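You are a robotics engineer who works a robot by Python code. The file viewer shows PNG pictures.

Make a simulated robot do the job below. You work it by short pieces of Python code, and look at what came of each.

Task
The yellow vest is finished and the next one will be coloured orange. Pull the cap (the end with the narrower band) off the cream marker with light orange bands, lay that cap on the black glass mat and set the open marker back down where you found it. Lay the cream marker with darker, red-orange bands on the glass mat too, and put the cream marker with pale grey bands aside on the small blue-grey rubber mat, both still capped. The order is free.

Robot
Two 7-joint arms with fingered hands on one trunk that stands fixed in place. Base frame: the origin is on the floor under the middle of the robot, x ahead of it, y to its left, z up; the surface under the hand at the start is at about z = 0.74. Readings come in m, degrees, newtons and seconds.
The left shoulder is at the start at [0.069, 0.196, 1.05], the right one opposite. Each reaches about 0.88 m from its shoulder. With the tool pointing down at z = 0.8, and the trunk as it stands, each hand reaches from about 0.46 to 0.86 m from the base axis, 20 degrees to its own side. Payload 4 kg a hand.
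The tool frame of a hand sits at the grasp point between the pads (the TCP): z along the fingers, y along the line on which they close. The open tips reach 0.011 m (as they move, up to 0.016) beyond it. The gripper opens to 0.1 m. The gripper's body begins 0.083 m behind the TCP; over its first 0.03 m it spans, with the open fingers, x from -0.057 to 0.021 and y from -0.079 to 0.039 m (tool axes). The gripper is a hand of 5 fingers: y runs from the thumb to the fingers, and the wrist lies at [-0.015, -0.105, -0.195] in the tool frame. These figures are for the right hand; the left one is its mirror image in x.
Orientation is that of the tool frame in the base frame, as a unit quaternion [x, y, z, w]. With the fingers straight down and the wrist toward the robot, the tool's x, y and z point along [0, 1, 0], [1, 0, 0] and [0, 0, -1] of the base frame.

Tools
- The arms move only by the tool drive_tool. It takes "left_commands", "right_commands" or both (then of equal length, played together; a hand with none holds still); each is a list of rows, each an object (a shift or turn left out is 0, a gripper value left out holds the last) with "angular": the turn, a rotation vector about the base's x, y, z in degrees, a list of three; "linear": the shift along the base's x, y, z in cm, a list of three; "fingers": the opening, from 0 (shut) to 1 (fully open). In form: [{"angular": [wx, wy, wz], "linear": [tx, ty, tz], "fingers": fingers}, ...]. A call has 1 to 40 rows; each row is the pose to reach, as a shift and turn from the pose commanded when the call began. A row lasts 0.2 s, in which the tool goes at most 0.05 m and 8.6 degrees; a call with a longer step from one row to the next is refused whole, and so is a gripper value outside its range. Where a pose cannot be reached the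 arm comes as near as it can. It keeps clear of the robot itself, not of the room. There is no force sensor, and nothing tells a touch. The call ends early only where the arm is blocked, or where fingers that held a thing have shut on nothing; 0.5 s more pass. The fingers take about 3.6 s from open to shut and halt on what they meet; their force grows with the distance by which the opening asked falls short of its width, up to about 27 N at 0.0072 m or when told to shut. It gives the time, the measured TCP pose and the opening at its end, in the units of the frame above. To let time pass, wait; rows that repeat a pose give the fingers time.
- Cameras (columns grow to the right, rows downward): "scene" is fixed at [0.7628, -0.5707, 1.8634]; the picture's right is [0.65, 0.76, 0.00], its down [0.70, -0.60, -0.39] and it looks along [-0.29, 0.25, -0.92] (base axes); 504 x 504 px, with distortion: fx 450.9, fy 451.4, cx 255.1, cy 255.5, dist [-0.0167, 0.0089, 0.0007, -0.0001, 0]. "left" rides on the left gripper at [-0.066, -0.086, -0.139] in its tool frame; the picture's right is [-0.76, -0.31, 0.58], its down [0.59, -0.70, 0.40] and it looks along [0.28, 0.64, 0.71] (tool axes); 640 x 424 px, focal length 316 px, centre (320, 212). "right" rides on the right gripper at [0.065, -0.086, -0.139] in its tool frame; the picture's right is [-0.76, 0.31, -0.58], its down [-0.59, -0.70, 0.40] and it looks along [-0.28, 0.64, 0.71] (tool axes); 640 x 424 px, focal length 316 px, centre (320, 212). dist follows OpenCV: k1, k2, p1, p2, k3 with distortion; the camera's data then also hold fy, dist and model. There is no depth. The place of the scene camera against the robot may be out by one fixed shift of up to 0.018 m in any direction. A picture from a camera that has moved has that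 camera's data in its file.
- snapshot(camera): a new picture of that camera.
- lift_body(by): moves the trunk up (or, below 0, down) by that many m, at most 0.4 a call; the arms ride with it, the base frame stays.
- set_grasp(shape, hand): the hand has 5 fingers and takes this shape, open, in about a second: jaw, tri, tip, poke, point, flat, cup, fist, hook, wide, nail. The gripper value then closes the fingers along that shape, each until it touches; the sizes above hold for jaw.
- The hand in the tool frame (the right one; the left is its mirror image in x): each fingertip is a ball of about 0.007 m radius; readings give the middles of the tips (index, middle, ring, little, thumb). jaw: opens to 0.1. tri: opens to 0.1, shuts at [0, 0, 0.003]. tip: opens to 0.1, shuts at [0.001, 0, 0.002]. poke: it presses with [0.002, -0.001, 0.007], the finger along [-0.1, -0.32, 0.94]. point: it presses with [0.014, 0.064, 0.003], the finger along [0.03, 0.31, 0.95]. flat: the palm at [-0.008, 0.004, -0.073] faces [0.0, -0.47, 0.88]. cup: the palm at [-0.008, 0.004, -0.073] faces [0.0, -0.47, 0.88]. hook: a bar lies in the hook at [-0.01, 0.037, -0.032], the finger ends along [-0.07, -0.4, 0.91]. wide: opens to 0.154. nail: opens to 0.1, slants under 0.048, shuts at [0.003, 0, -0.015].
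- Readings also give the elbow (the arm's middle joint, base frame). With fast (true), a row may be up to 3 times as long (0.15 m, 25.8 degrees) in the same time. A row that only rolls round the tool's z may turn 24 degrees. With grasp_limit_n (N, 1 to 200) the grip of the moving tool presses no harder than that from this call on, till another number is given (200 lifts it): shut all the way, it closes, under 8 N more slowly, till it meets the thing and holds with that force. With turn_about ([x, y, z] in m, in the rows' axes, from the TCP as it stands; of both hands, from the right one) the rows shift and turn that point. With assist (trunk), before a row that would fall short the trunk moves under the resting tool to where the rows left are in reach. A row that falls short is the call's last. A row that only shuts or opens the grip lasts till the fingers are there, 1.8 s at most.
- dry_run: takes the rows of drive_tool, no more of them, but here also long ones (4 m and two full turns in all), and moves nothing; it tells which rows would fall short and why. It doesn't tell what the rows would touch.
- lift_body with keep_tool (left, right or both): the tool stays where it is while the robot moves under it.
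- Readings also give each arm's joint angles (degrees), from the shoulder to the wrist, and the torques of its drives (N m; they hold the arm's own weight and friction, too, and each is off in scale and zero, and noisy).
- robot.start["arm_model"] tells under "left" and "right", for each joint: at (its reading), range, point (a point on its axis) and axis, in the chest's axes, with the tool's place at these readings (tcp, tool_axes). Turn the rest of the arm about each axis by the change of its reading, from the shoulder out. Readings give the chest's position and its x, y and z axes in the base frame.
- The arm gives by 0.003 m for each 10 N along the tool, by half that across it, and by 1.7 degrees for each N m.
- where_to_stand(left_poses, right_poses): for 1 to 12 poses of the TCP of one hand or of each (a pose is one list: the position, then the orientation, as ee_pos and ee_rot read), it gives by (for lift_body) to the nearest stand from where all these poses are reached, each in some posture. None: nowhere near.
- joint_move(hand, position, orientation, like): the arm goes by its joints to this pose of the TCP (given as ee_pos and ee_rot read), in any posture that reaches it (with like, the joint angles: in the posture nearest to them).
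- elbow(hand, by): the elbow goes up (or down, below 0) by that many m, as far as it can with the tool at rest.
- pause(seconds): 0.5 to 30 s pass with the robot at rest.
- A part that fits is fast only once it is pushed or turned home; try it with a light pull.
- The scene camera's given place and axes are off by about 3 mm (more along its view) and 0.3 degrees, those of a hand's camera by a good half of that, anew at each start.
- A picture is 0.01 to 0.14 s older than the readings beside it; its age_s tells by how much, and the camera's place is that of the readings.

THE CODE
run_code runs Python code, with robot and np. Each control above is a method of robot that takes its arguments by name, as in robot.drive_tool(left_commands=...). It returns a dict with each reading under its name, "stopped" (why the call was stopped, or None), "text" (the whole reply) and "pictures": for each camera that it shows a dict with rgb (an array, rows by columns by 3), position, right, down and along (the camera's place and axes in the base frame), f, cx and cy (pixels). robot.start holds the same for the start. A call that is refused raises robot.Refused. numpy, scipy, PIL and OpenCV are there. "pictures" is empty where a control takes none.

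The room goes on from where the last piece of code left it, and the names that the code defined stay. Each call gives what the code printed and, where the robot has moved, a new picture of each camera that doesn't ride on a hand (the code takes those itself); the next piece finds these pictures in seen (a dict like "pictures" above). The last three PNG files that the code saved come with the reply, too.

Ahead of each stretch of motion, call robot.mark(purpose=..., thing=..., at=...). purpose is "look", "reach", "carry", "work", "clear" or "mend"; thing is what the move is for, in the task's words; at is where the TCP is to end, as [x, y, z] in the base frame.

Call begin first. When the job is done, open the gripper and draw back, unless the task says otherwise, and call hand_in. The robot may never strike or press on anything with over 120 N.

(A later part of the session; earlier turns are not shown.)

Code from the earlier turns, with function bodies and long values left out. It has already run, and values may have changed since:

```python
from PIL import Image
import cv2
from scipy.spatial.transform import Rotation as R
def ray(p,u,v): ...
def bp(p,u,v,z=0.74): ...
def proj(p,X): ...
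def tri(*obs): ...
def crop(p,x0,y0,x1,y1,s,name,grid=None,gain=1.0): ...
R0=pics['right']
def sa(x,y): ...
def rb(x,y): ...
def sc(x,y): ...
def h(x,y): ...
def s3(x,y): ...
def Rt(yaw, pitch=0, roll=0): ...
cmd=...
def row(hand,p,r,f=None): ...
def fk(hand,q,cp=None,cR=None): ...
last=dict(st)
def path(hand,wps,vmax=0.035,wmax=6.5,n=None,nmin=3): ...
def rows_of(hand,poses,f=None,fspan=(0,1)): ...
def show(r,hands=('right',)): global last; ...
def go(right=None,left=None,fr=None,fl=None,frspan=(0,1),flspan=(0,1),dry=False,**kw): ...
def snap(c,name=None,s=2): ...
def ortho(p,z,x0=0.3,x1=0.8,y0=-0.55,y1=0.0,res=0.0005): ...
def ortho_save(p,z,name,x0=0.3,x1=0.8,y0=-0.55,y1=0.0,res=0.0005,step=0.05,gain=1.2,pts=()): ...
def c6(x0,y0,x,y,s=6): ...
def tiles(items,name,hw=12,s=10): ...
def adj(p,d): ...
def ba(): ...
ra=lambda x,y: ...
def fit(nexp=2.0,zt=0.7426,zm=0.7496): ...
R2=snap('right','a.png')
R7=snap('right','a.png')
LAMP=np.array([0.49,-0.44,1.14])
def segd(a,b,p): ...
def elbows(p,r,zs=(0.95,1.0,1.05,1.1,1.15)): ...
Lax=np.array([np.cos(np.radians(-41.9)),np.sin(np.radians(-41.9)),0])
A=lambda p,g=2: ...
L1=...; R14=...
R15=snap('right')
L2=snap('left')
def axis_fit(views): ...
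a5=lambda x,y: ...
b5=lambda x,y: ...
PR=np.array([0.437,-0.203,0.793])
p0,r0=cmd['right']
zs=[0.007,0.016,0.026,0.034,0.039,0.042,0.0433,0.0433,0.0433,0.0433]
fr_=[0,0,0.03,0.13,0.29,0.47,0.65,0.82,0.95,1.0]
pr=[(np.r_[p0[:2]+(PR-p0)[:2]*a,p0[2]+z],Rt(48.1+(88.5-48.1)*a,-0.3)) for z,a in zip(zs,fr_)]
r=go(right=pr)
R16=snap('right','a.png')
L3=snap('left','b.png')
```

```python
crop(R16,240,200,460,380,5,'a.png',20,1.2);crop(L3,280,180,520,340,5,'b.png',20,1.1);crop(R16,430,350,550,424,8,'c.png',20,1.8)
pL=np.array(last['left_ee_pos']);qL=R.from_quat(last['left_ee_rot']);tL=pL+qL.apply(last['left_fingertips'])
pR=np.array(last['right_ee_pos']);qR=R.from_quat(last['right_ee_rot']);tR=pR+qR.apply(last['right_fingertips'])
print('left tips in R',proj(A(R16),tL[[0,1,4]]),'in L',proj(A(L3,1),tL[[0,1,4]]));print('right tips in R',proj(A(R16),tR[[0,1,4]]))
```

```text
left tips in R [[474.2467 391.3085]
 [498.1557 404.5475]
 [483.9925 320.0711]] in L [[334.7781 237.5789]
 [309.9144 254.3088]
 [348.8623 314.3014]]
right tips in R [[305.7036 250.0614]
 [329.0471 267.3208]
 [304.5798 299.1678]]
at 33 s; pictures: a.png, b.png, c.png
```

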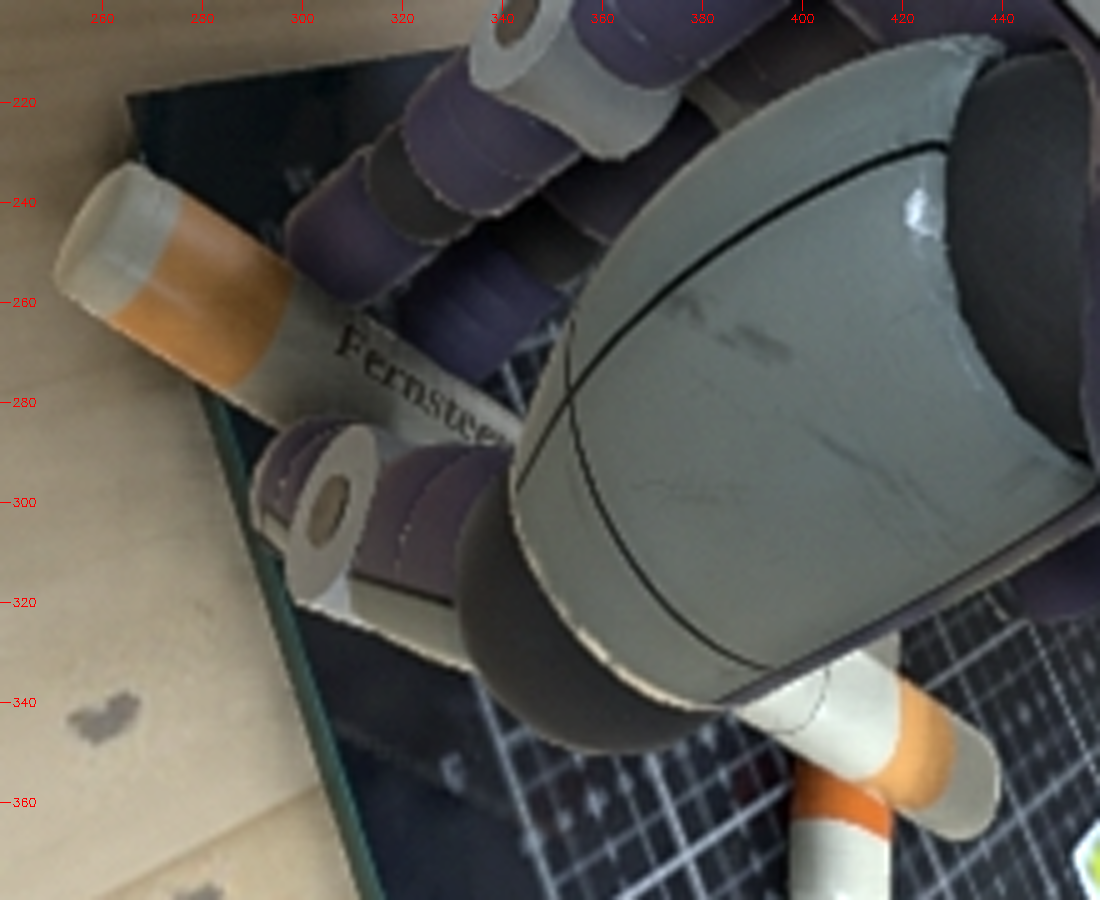

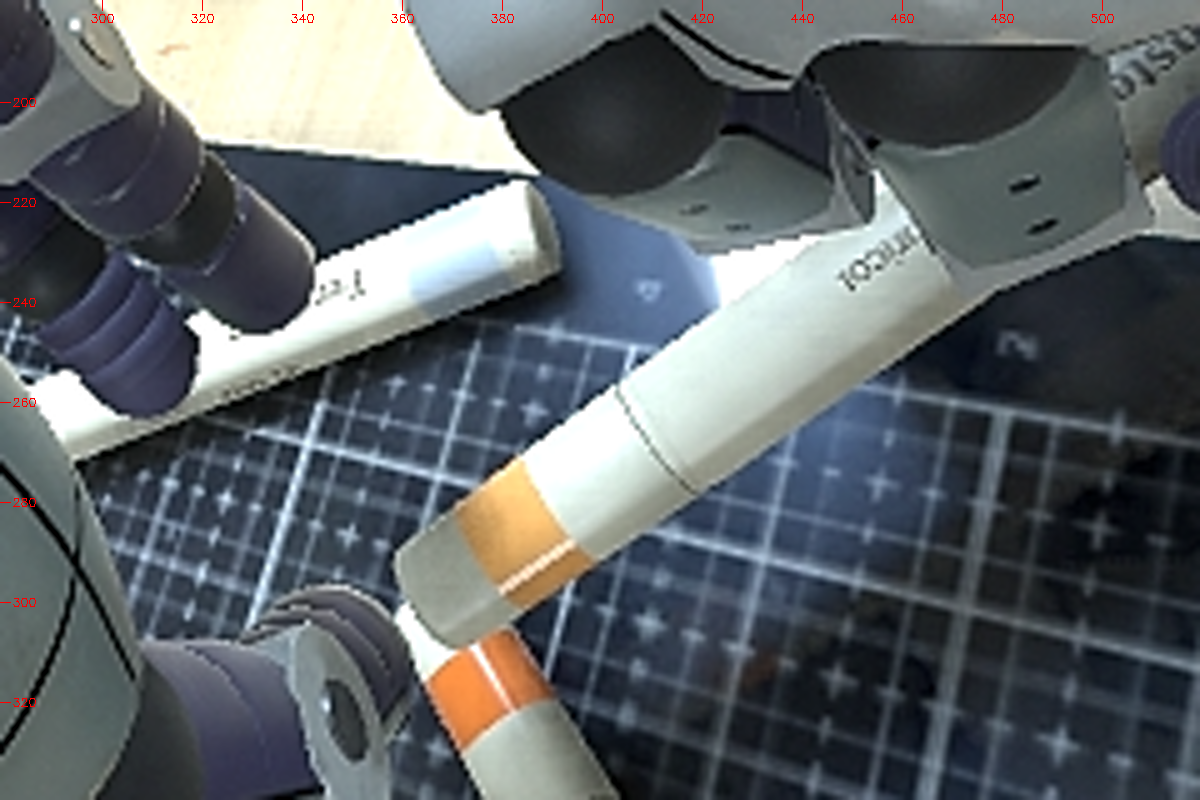

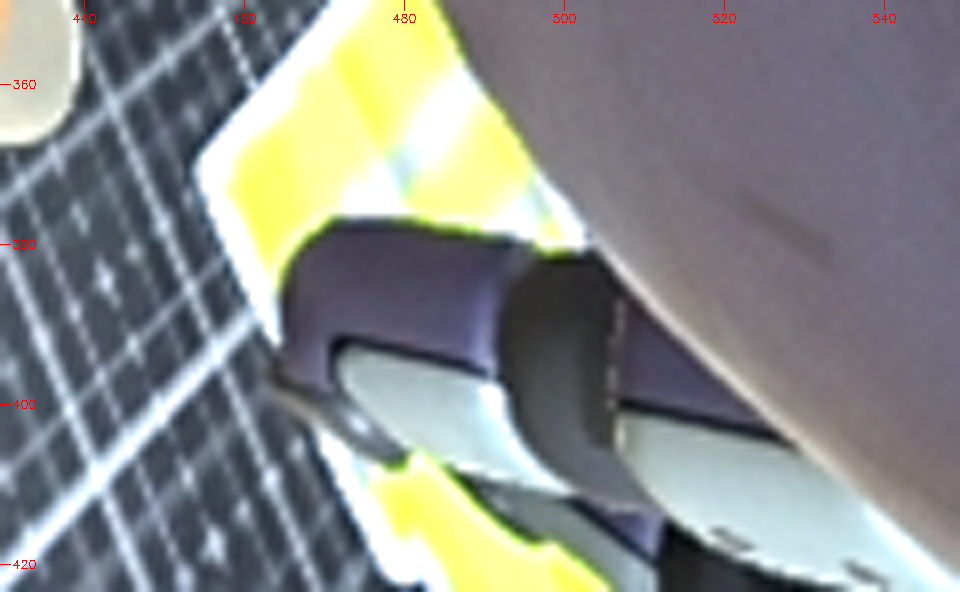

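```python
b5=lambda x,y:c6(280,180,x,y,5); c8=lambda x,y:c6(430,350,x,y,8)
cr,cl=A(R16),A(L3,1)
c,ax,info=axis_fit([(cr,[a5(185,195),a5(945,707)],[a5(110,320),a5(915,816)]),(cl,[b5(457,510),b5(815,242)],[b5(520,608),b5(985,297)])])
if ax[0]<0: ax=-ax
c=c+ax*((pR-c)@ax);print('axis at right',c,ax,np.degrees(np.arctan2(ax[1],ax[0])),np.degrees(np.arcsin(ax[2])))
print('band',tri((cr,*a5(911,748)),(cl,*b5(523,534))))
print('seam',tri((cr,*a5(797,686)),(cl,*b5(657,439))))
print('left index',tri((cr,*c8(368,315)),(cl,*b5(260,275))),tL[0])
def onaxis(p,uv):
    o,d=ray(p,*uv);t=np.linalg.lstsq(np.c_[ax,-d],o-c,rcond=None)[0];return t[0],c+t[0]*ax
print('seam',onaxis(cl,b5(657,439)),'end',onaxis(cl,b5(423,603)))
print(last['right_elbow'],segd(np.array(last['right_elbow']),pR+qR.apply([-0.015,-0.105,-0.195]),LAMP))
```

```text
axis at right [ 0.4368 -0.2054  0.789 ] [ 0.9989  0.0293 -0.0358] 1.6800827485071406 -2.0507383562546746
band (array([ 0.5314, -0.2028,  0.7864]), [np.float64(0.000584453664035901), np.float64(0.0005844536640359602)])
seam (array([ 0.5112, -0.2039,  0.7856]), [np.float64(0.0003888454033182159), np.float64(0.0003888454033183406)])
left index (array([ 0.5328, -0.2281,  0.8247]), [np.float64(0.0012303300645875597), np.float64(0.0012303300645876386)]) [ 0.5337 -0.228   0.8221]
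seam (np.float64(0.07395200407647107), array([ 0.5107, -0.2033,  0.7864])) end (np.float64(0.11035727970940963), array([ 0.5471, -0.2022,  0.7851]))
[0.2239, -0.5003, 1.1085] 0.17419579440948454
at 33 s; pictures: none, as the robot has not moved
```

```python
PL=np.array([0.5285,-0.2033,0.7875]);RL=Rt(-88.3,0,-2)
robot.mark(purpose='reach',thing='cap of the cream marker with light orange bands',at=PL.tolist())
r=go(left=path('left',[(PL,RL)],vmax=0.012),fl=0.24,flspan=(0,0.6)); show(r)
R17=snap('right');L4=snap('left','c.png')
crop(R17,360,290,520,424,7,'a.png',20,1.3);crop(L4,260,190,440,350,6,'b.png',20,1.2)
```

```text
t 35.2 stopped None
left pos [ 0.528  -0.2043  0.788 ] err [-0.0005 -0.001   0.0005] rot err [ 0.143  -0.1646 -0.2128] w 0.0251
 q [73.8, -0.3, -64.0, 73.4, 73.9, -72.1, -25.0] tau [18.99, -2.71, 7.27, 4.14, 0.24, 0.68, 0.12] elbow [0.3843, 0.1672, 0.9151]
 tips tool [[-0.0095, 0.0184, 0.0035], [0.0089, 0.0187, 0.0027], [0.0224, -0.0166, -0.0415], [0.0327, -0.0148, -0.0493], [-0.0004, -0.0198, 0.0032]]
 tips base [[0.5189, -0.2229, 0.7848], [0.5373, -0.2228, 0.785], [0.5513, -0.1872, 0.8288], [0.5619, -0.1887, 0.8363], [0.527, -0.1845, 0.7849]]
t 35.2 stopped None
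right pos [ 0.4382 -0.2028  0.7943] err [0.0012 0.0002 0.0013] rot err [-0.0678  0.234   0.011 ] w 0.007
 q [-53.6, 114.8, 45.3, 115.8, 127.8, -44.4, -63.7] tau [9.88, 4.18, 8.89, 1.82, 0.48, 0.5, 0.09] elbow [0.224, -0.4987, 1.1083]
 tips tool [[0.0095, 0.0091, 0.0029], [-0.0089, 0.0096, 0.004], [-0.0238, -0.0188, -0.0528], [-0.0319, -0.0177, -0.0602], [-0.0013, -0.0162, 0.0036]]
 tips base [[0.4289, -0.1934, 0.7915], [0.4473, -0.1934, 0.7903], [0.4617, -0.2224, 0.8469], [0.4699, -0.2216, 0.8543], [0.4391, -0.219, 0.7906]]
at 35 s; pictures: scene, c.png, a.png, b.png
```

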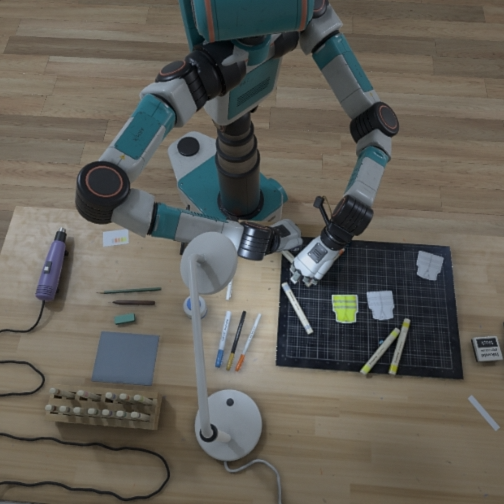

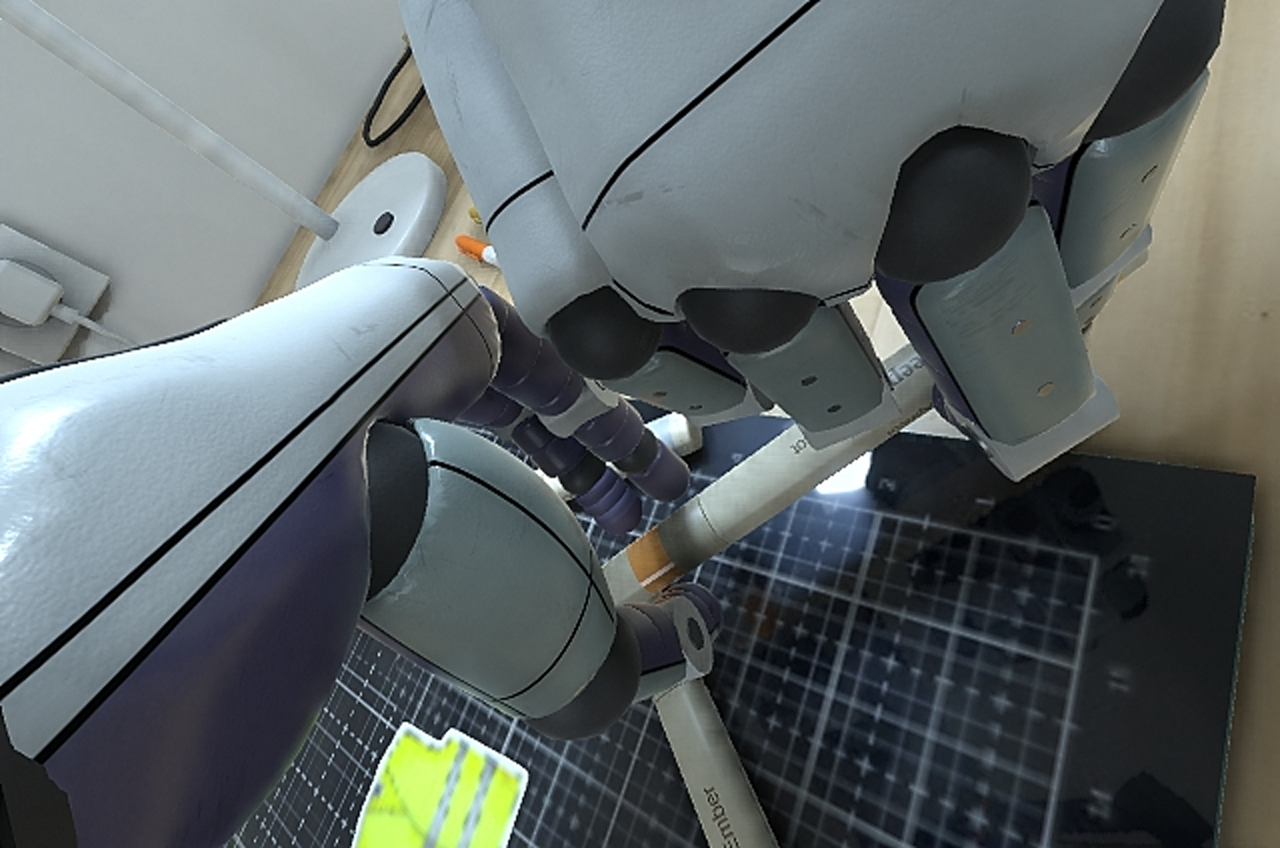

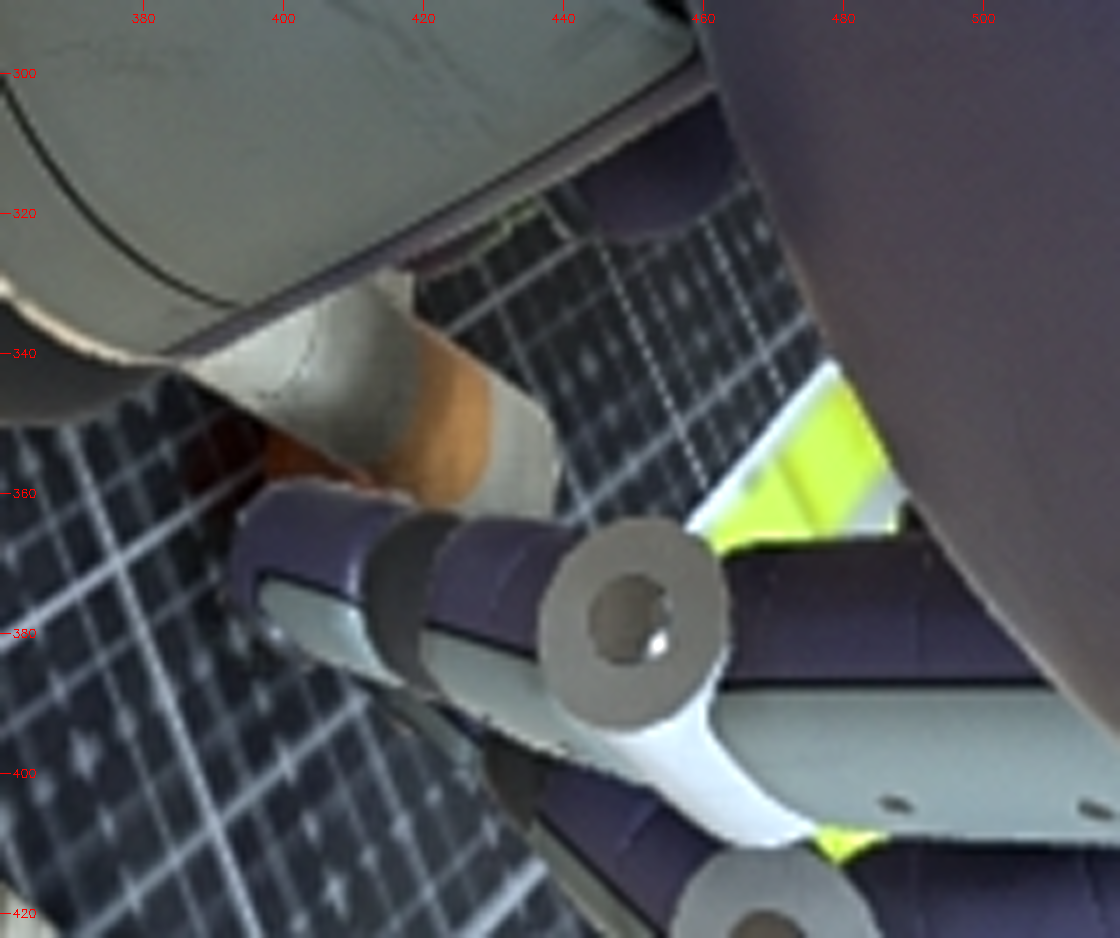

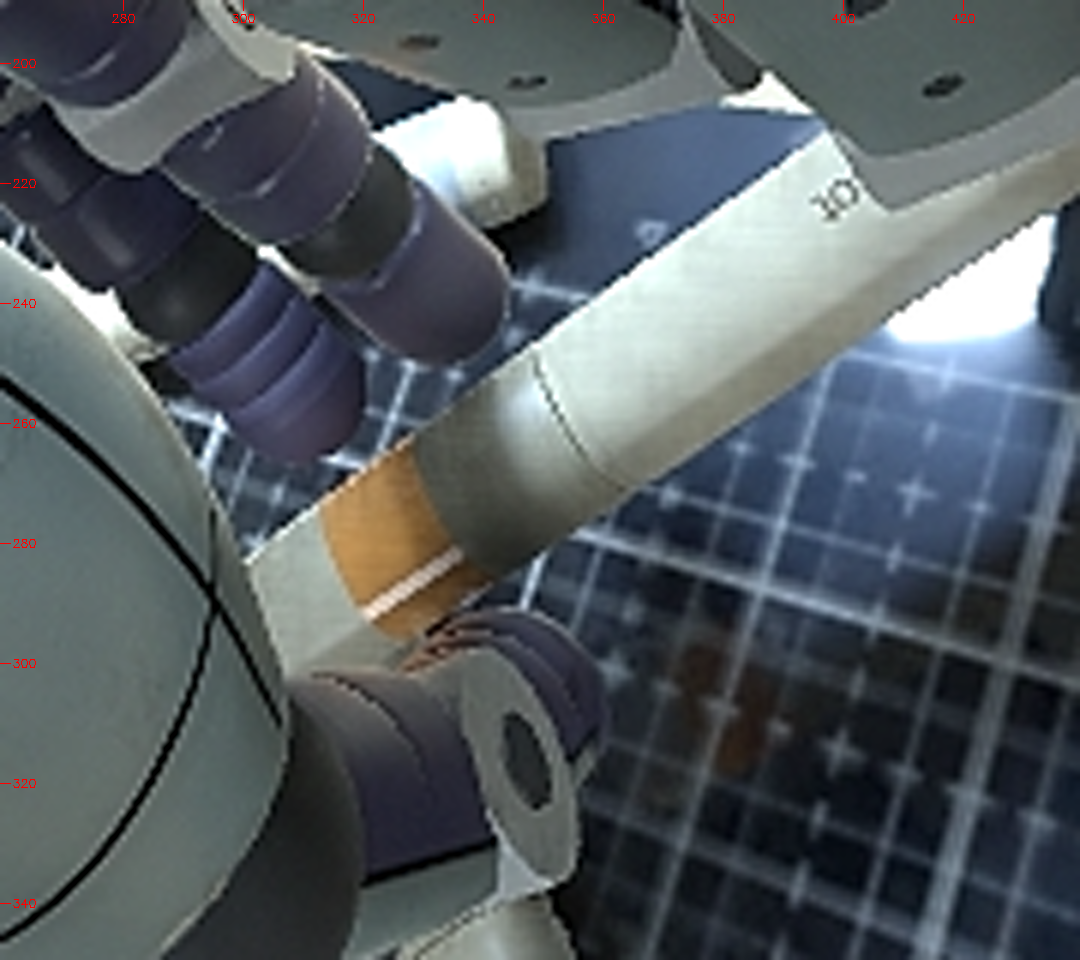

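```python
cr,cl=A(R17),A(L4,1)
a7=lambda x,y:c6(360,290,x,y,7); b6=lambda x,y:c6(260,190,x,y,6)
print('index',tri((cr,*a7(298,555)),(cl,*b6(440,298))))
print('band',tri((cr,*a7(428,424)),(cl,*b6(410,538))))
print('seam',tri((cr,*a7(272,337)),(cl,*b6(578,421))))
```

```text
index (array([ 0.5182, -0.2221,  0.7861]), [np.float64(0.0005070684242712193), np.float64(0.0005070684242710528)])
band (array([ 0.5317, -0.2036,  0.785 ]), [np.float64(0.0020991251433050543), np.float64(0.0020991251433049437)])
seam (array([ 0.5121, -0.2045,  0.7844]), [np.float64(0.0016560811215640286), np.float64(0.001656081121563902)])
at 35 s; pictures: none, as the robot has not moved
```

```python
p0,r0=cmd['left']
r=go(left=[(p0+[0.0008,0,-0.001],r0)]*2,fl=0.0,flspan=(0,0.5),grasp_limit_n=10); show(r)
R18=snap('right');L5=snap('left')
crop(R18,240,200,480,410,5,'a.png',20,1.3);crop(L5,260,190,440,350,6,'b.png',20,1.2)
```

```text
t 36.1 stopped None
left pos [ 0.5285 -0.2031  0.7876] err [-0.0008  0.0002  0.0011] rot err [ 0.143  -0.1646 -0.2128] w 0.0105
 q [73.7, -0.3, -64.0, 73.3, 73.9, -72.0, -25.2] tau [19.99, -2.67, 7.66, 3.78, 0.28, 0.72, -0.01] elbow [0.3819, 0.165, 0.9172]
 tips tool [[-0.0093, 0.0131, 0.0023], [0.0081, 0.0116, 0.005], [0.0224, -0.0166, -0.0415], [0.0327, -0.0148, -0.0493], [0.0006, -0.0136, 0.0049]]
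 tips base [[0.5195, -0.2164, 0.7856], [0.5367, -0.2145, 0.7823], [0.5518, -0.186, 0.8284], [0.5624, -0.1875, 0.8359], [0.5286, -0.1895, 0.7827]]
t 36.1 stopped None
right pos [ 0.4382 -0.2028  0.7943] err [0.0012 0.0002 0.0013] rot err [-0.0678  0.2337  0.1256] w 0.0071
 q [-53.6, 114.8, 45.3, 115.7, 127.8, -44.5, -63.7] tau [9.29, 4.73, 8.8, 1.26, 0.46, 0.38, 0.12] elbow [0.224, -0.4987, 1.1083]
 tips tool [[0.0095, 0.0091, 0.0029], [-0.0089, 0.0096, 0.004], [-0.0238, -0.0188, -0.0528], [-0.0325, -0.0168, -0.0608], [-0.0013, -0.0162, 0.0036]]
 tips base [[0.4289, -0.1935, 0.7915], [0.4473, -0.1934, 0.7903], [0.4618, -0.2224, 0.8469], [0.4705, -0.2206, 0.8549], [0.4391, -0.219, 0.7906]]
at 36 s; pictures: scene, a.png, b.png
```

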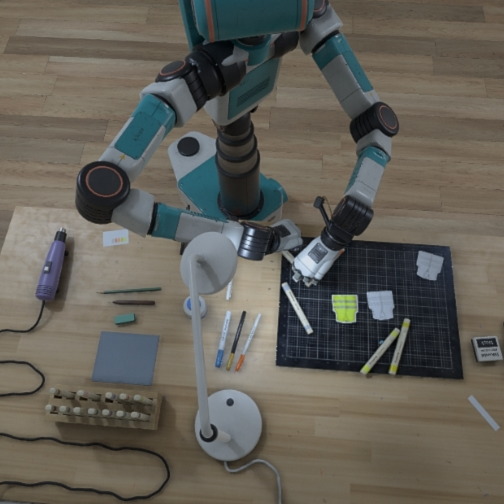

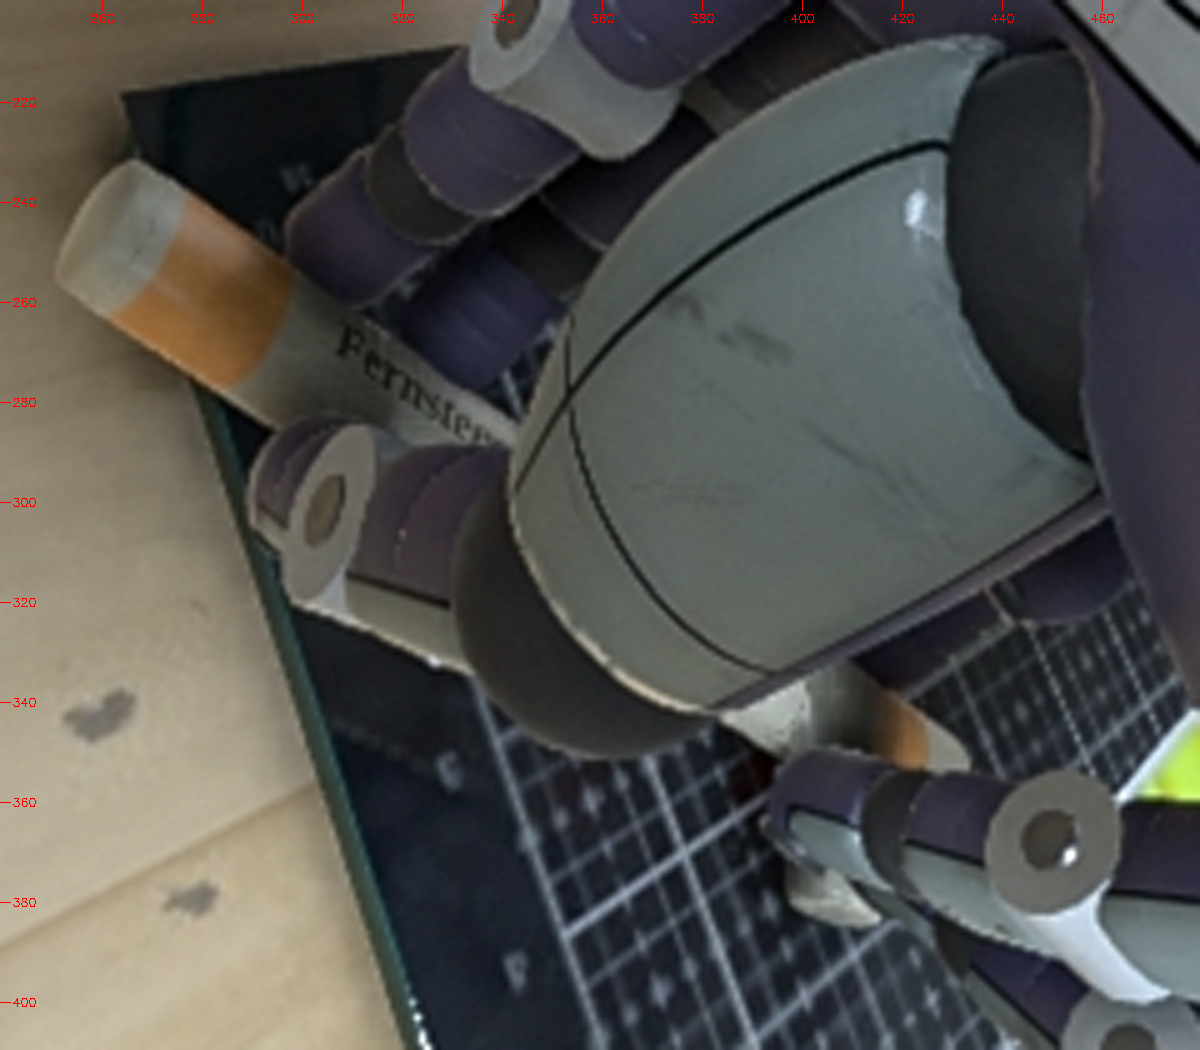

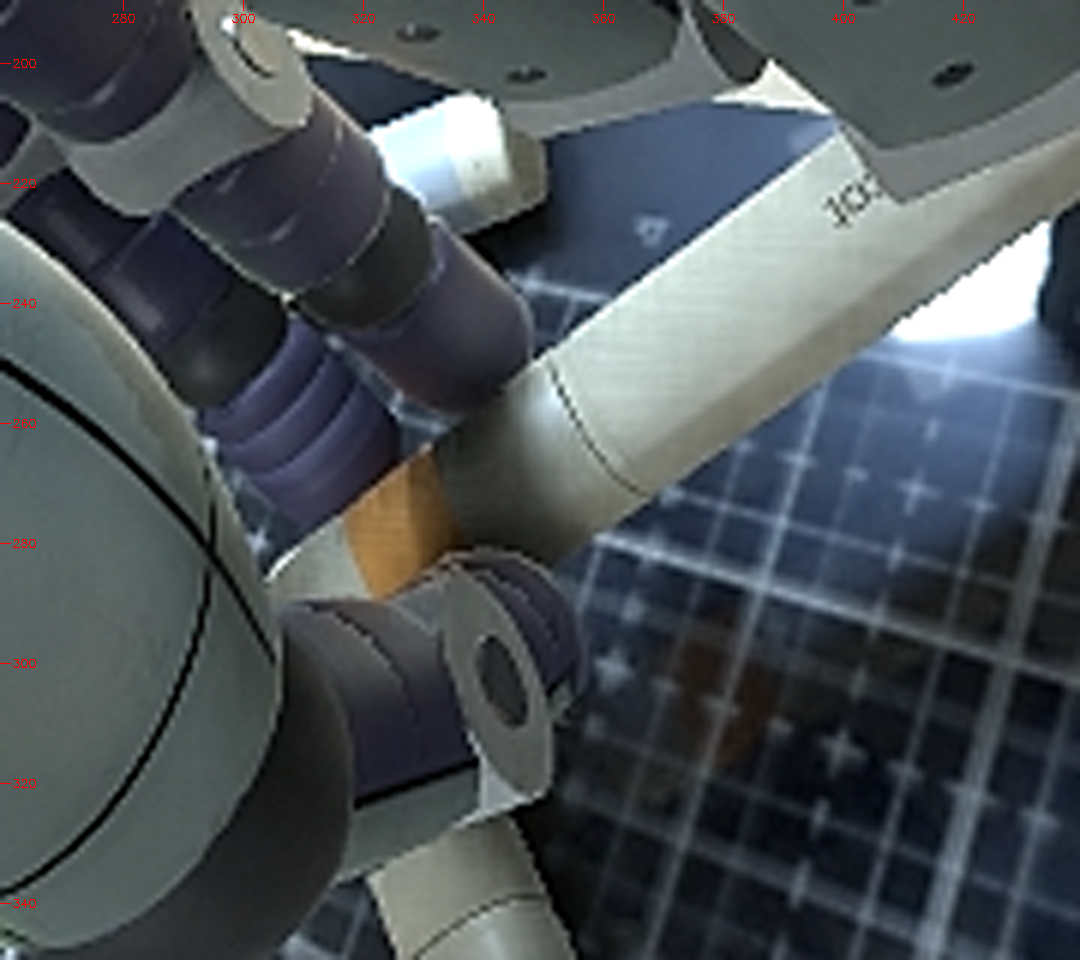

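```python
r=robot.snapshot(camera='left');print(r['text'][:1500]);L6=r['pictures']['left'];R19=snap('right')
crop(R19,360,290,520,424,7,'a.png',20,1.5);crop(L6,280,215,380,325,10,'b.png',20,1.5)
```

```text
taken
at 36 s; pictures: a.png, b.png
```

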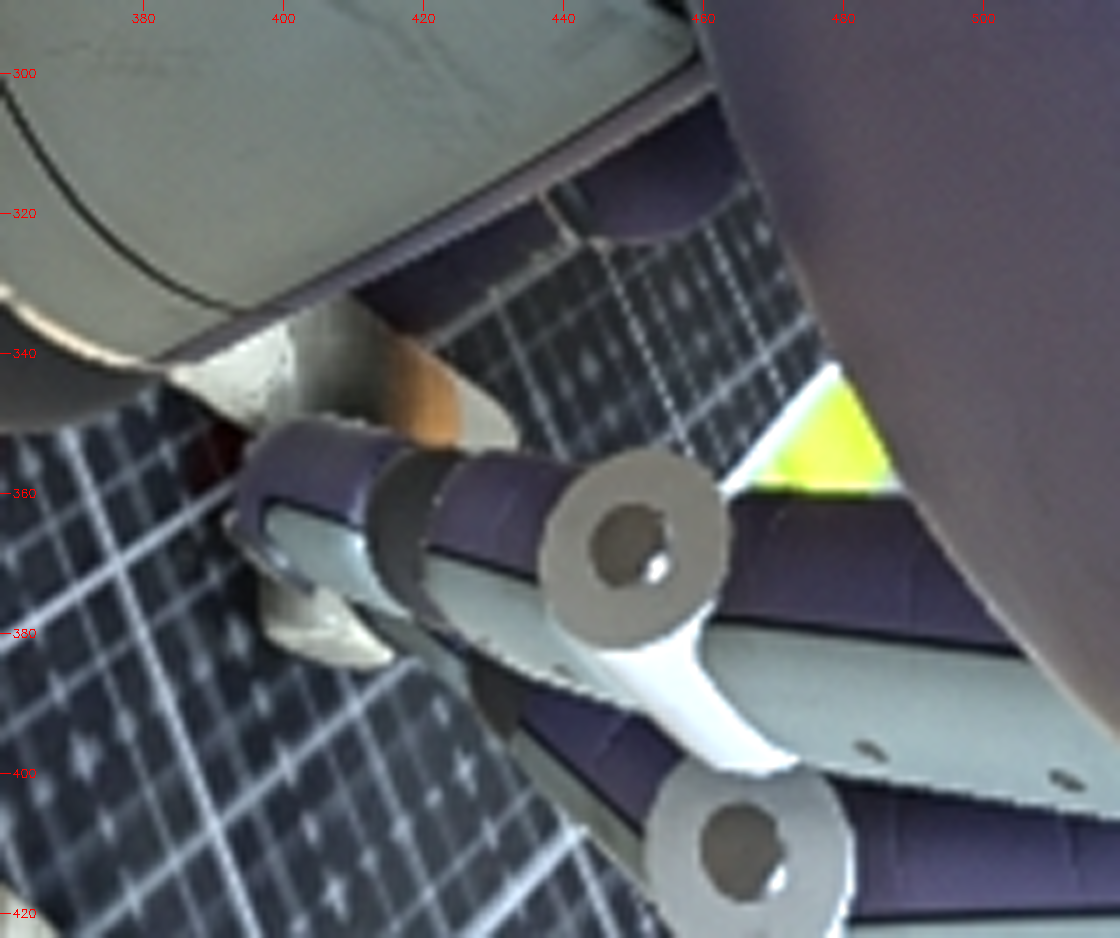

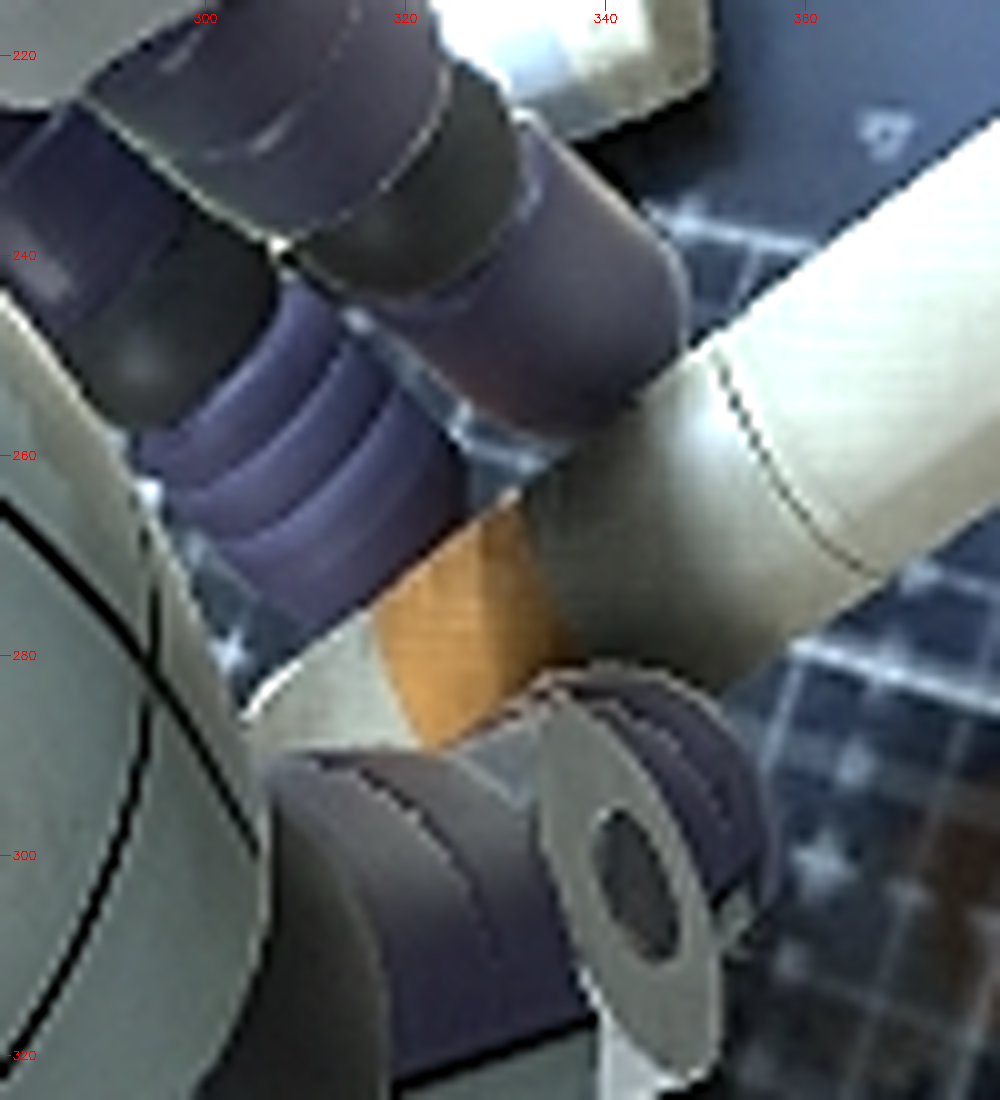

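```python
def section(p,c,ax,size=0.014,res=0.00005,gain=1.3):
    ax=np.array(ax,float);n=np.cross([0,0,1],ax);n/=np.linalg.norm(n);u=np.cross(ax,n)
    t=np.arange(-size,size,res);Aa,B=np.meshgrid(t,-t)
    P=c+Aa.ravel()[:,None]*n+B.ravel()[:,None]*u
    uv=proj(p,P).astype(np.float32)
    a=cv2.remap(p['rgb'],uv[:,0].reshape(Aa.shape),uv[:,1].reshape(Aa.shape),cv2.INTER_CUBIC)
    a=np.clip(a*gain,0,255).astype(np.uint8)
    for i in np.arange(-0.01,0.0101,0.005):
        for j in np.arange(-0.01,0.0101,0.005): cv2.drawMarker(a,(int((i+size)/res),int((j+size)/res)),(255,0,0),0,8,1)
    return a
hd=lambda d:np.array([np.cos(np.radians(d)),np.sin(np.radians(d)),0])
ims=[section(A(L1,1),bp(A(L1,1),*h(786,690),0.756),hd(-85)),
section(A(L1,1),bp(A(L1,1),*h(763,648),0.756),hd(-85)),
section(A(L1,1),bp(A(L1,1),*h(775,452),0.756),hd(-15),gain=1.1),
section(A(R7),bp(A(R7),*h(776,172),0.756),hd(-80),gain=1.6),
section(A(R0),bp(A(R0),*rb(388,265),0.756),hd(-15)),
section(A(R14),bp(A(R14),*h(731,190),0.756),hd(95),gain=1.8)]
Image.fromarray(np.vstack([np.hstack(ims[:3]),np.hstack(ims[3:])])).save('a.png')
crop(R7,350,45,460,135,10,'b.png',20,1.6)
crop(L1,350,285,440,400,10,'c.png',20,1.2)
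```

```text
at 36 s; pictures: a.png, b.png, c.png
```

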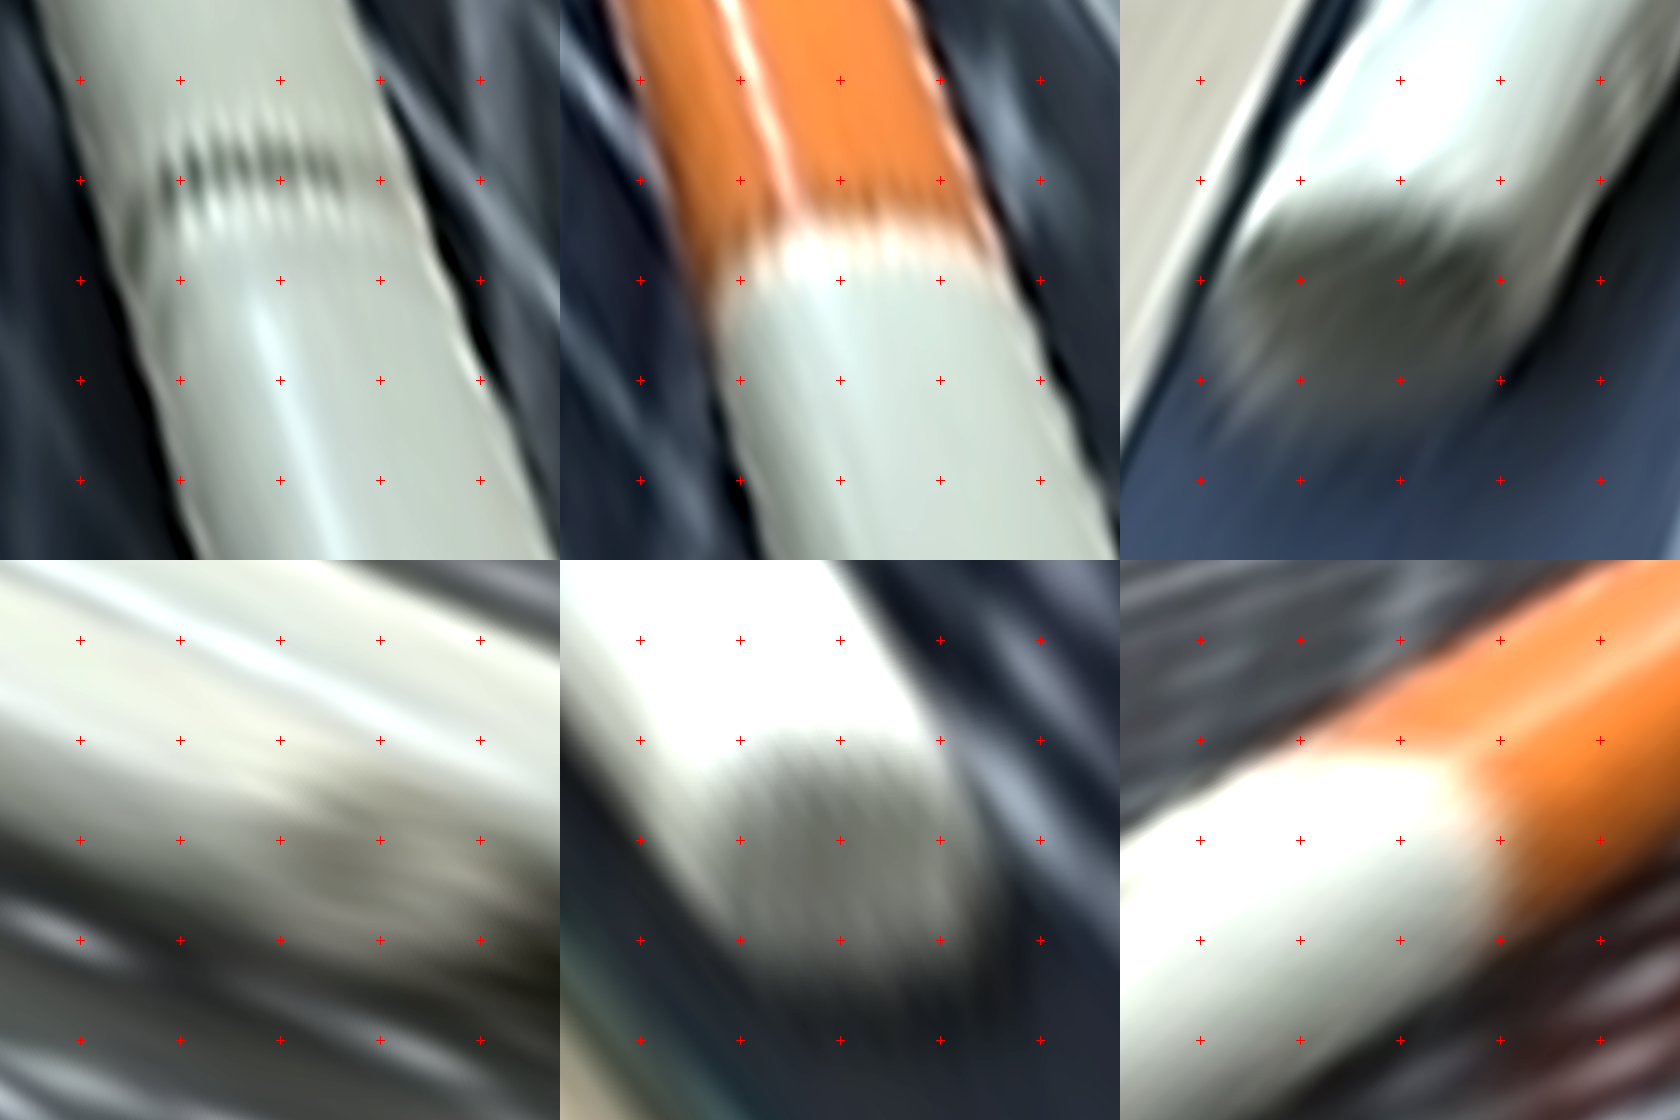

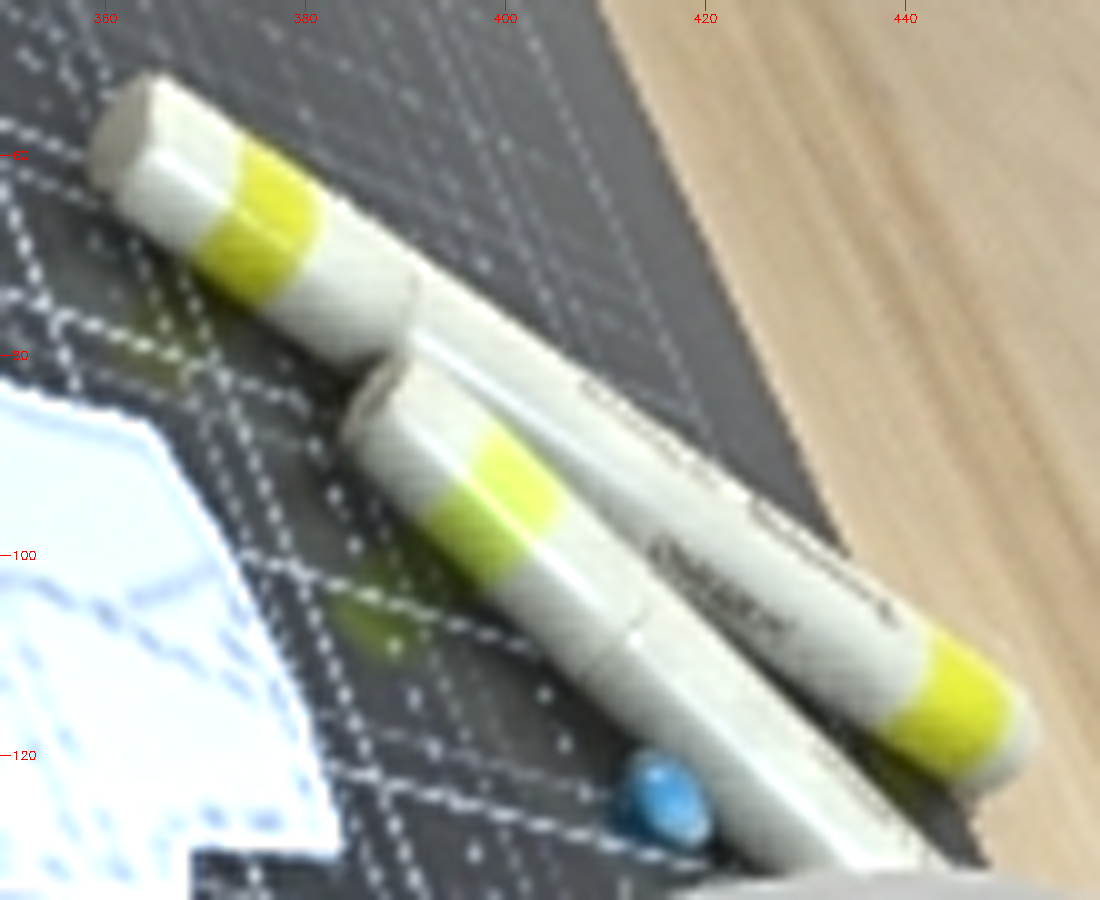

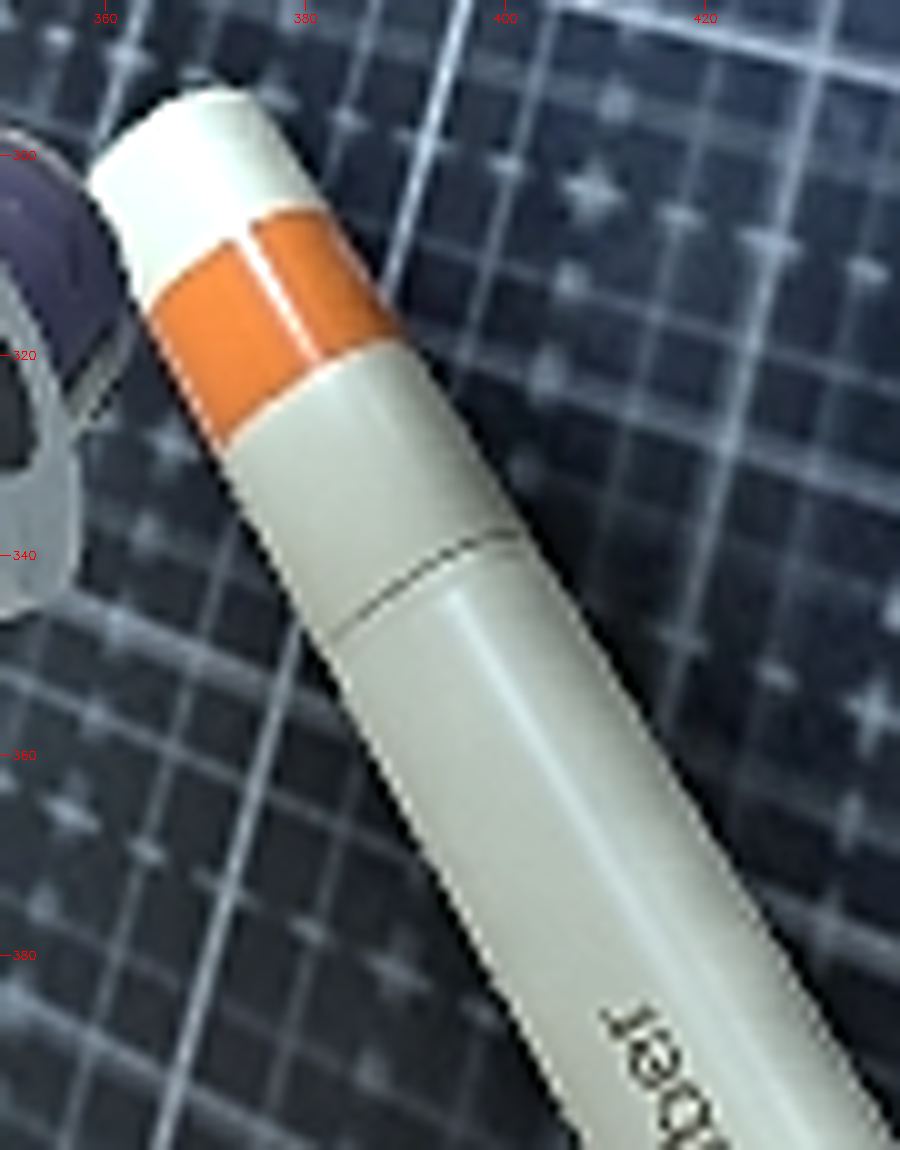

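```python
robot.mark(purpose='reach',thing='barrel of the cream marker with light orange bands',at=(PR+[0,-0.0015,-0.004]).tolist())
r=go(right=[cmd['right']],fr=0.23); show(r,('left',))
R20=snap('right');L7=snap('left')
crop(R20,240,200,480,410,5,'a.png',20,1.3);crop(L7,280,150,520,340,5,'b.png',20,1.2)
```

```text
t 37.6 stopped None
right pos [ 0.4383 -0.2028  0.7943] err [0.0013 0.0002 0.0013] rot err [-0.0678  0.234   0.011 ] w 0.0206
 q [-53.6, 114.8, 45.3, 115.8, 127.7, -44.4, -63.7] tau [9.83, 3.98, 8.49, 1.26, 0.53, 0.43, 0.07] elbow [0.224, -0.4987, 1.1083]
 tips tool [[0.0085, 0.019, 0.0048], [-0.0091, 0.0185, 0.0036], [-0.0235, -0.0173, -0.0422], [-0.0332, -0.0156, -0.0509], [0.0, -0.0197, 0.0027]]
 tips base [[0.4303, -0.1836, 0.7896], [0.4479, -0.1845, 0.7907], [0.4615, -0.2209, 0.8363], [0.4713, -0.2195, 0.845], [0.4378, -0.2225, 0.7915]]
t 37.6 stopped None
left pos [ 0.5285 -0.203   0.7876] err [-0.0008  0.0003  0.0011] rot err [ 0.143  -0.1646 -0.2128] w 0.0125
 q [73.7, -0.3, -64.0, 73.3, 73.9, -72.0, -25.2] tau [18.97, -2.74, 7.61, 3.55, 0.28, 0.73, -0.05] elbow [0.3819, 0.165, 0.9172]
 tips tool [[-0.0095, 0.012, 0.0031], [0.0091, 0.0118, 0.0032], [0.0229, -0.0199, -0.0547], [0.0318, -0.0162, -0.0624], [0.0, -0.0107, 0.0017]]
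 tips base [[0.5192, -0.2152, 0.7848], [0.5378, -0.2146, 0.7841], [0.5526, -0.1826, 0.8416], [0.5619, -0.1861, 0.849], [0.5282, -0.1923, 0.7859]]
at 38 s; pictures: scene, a.png, b.png
```

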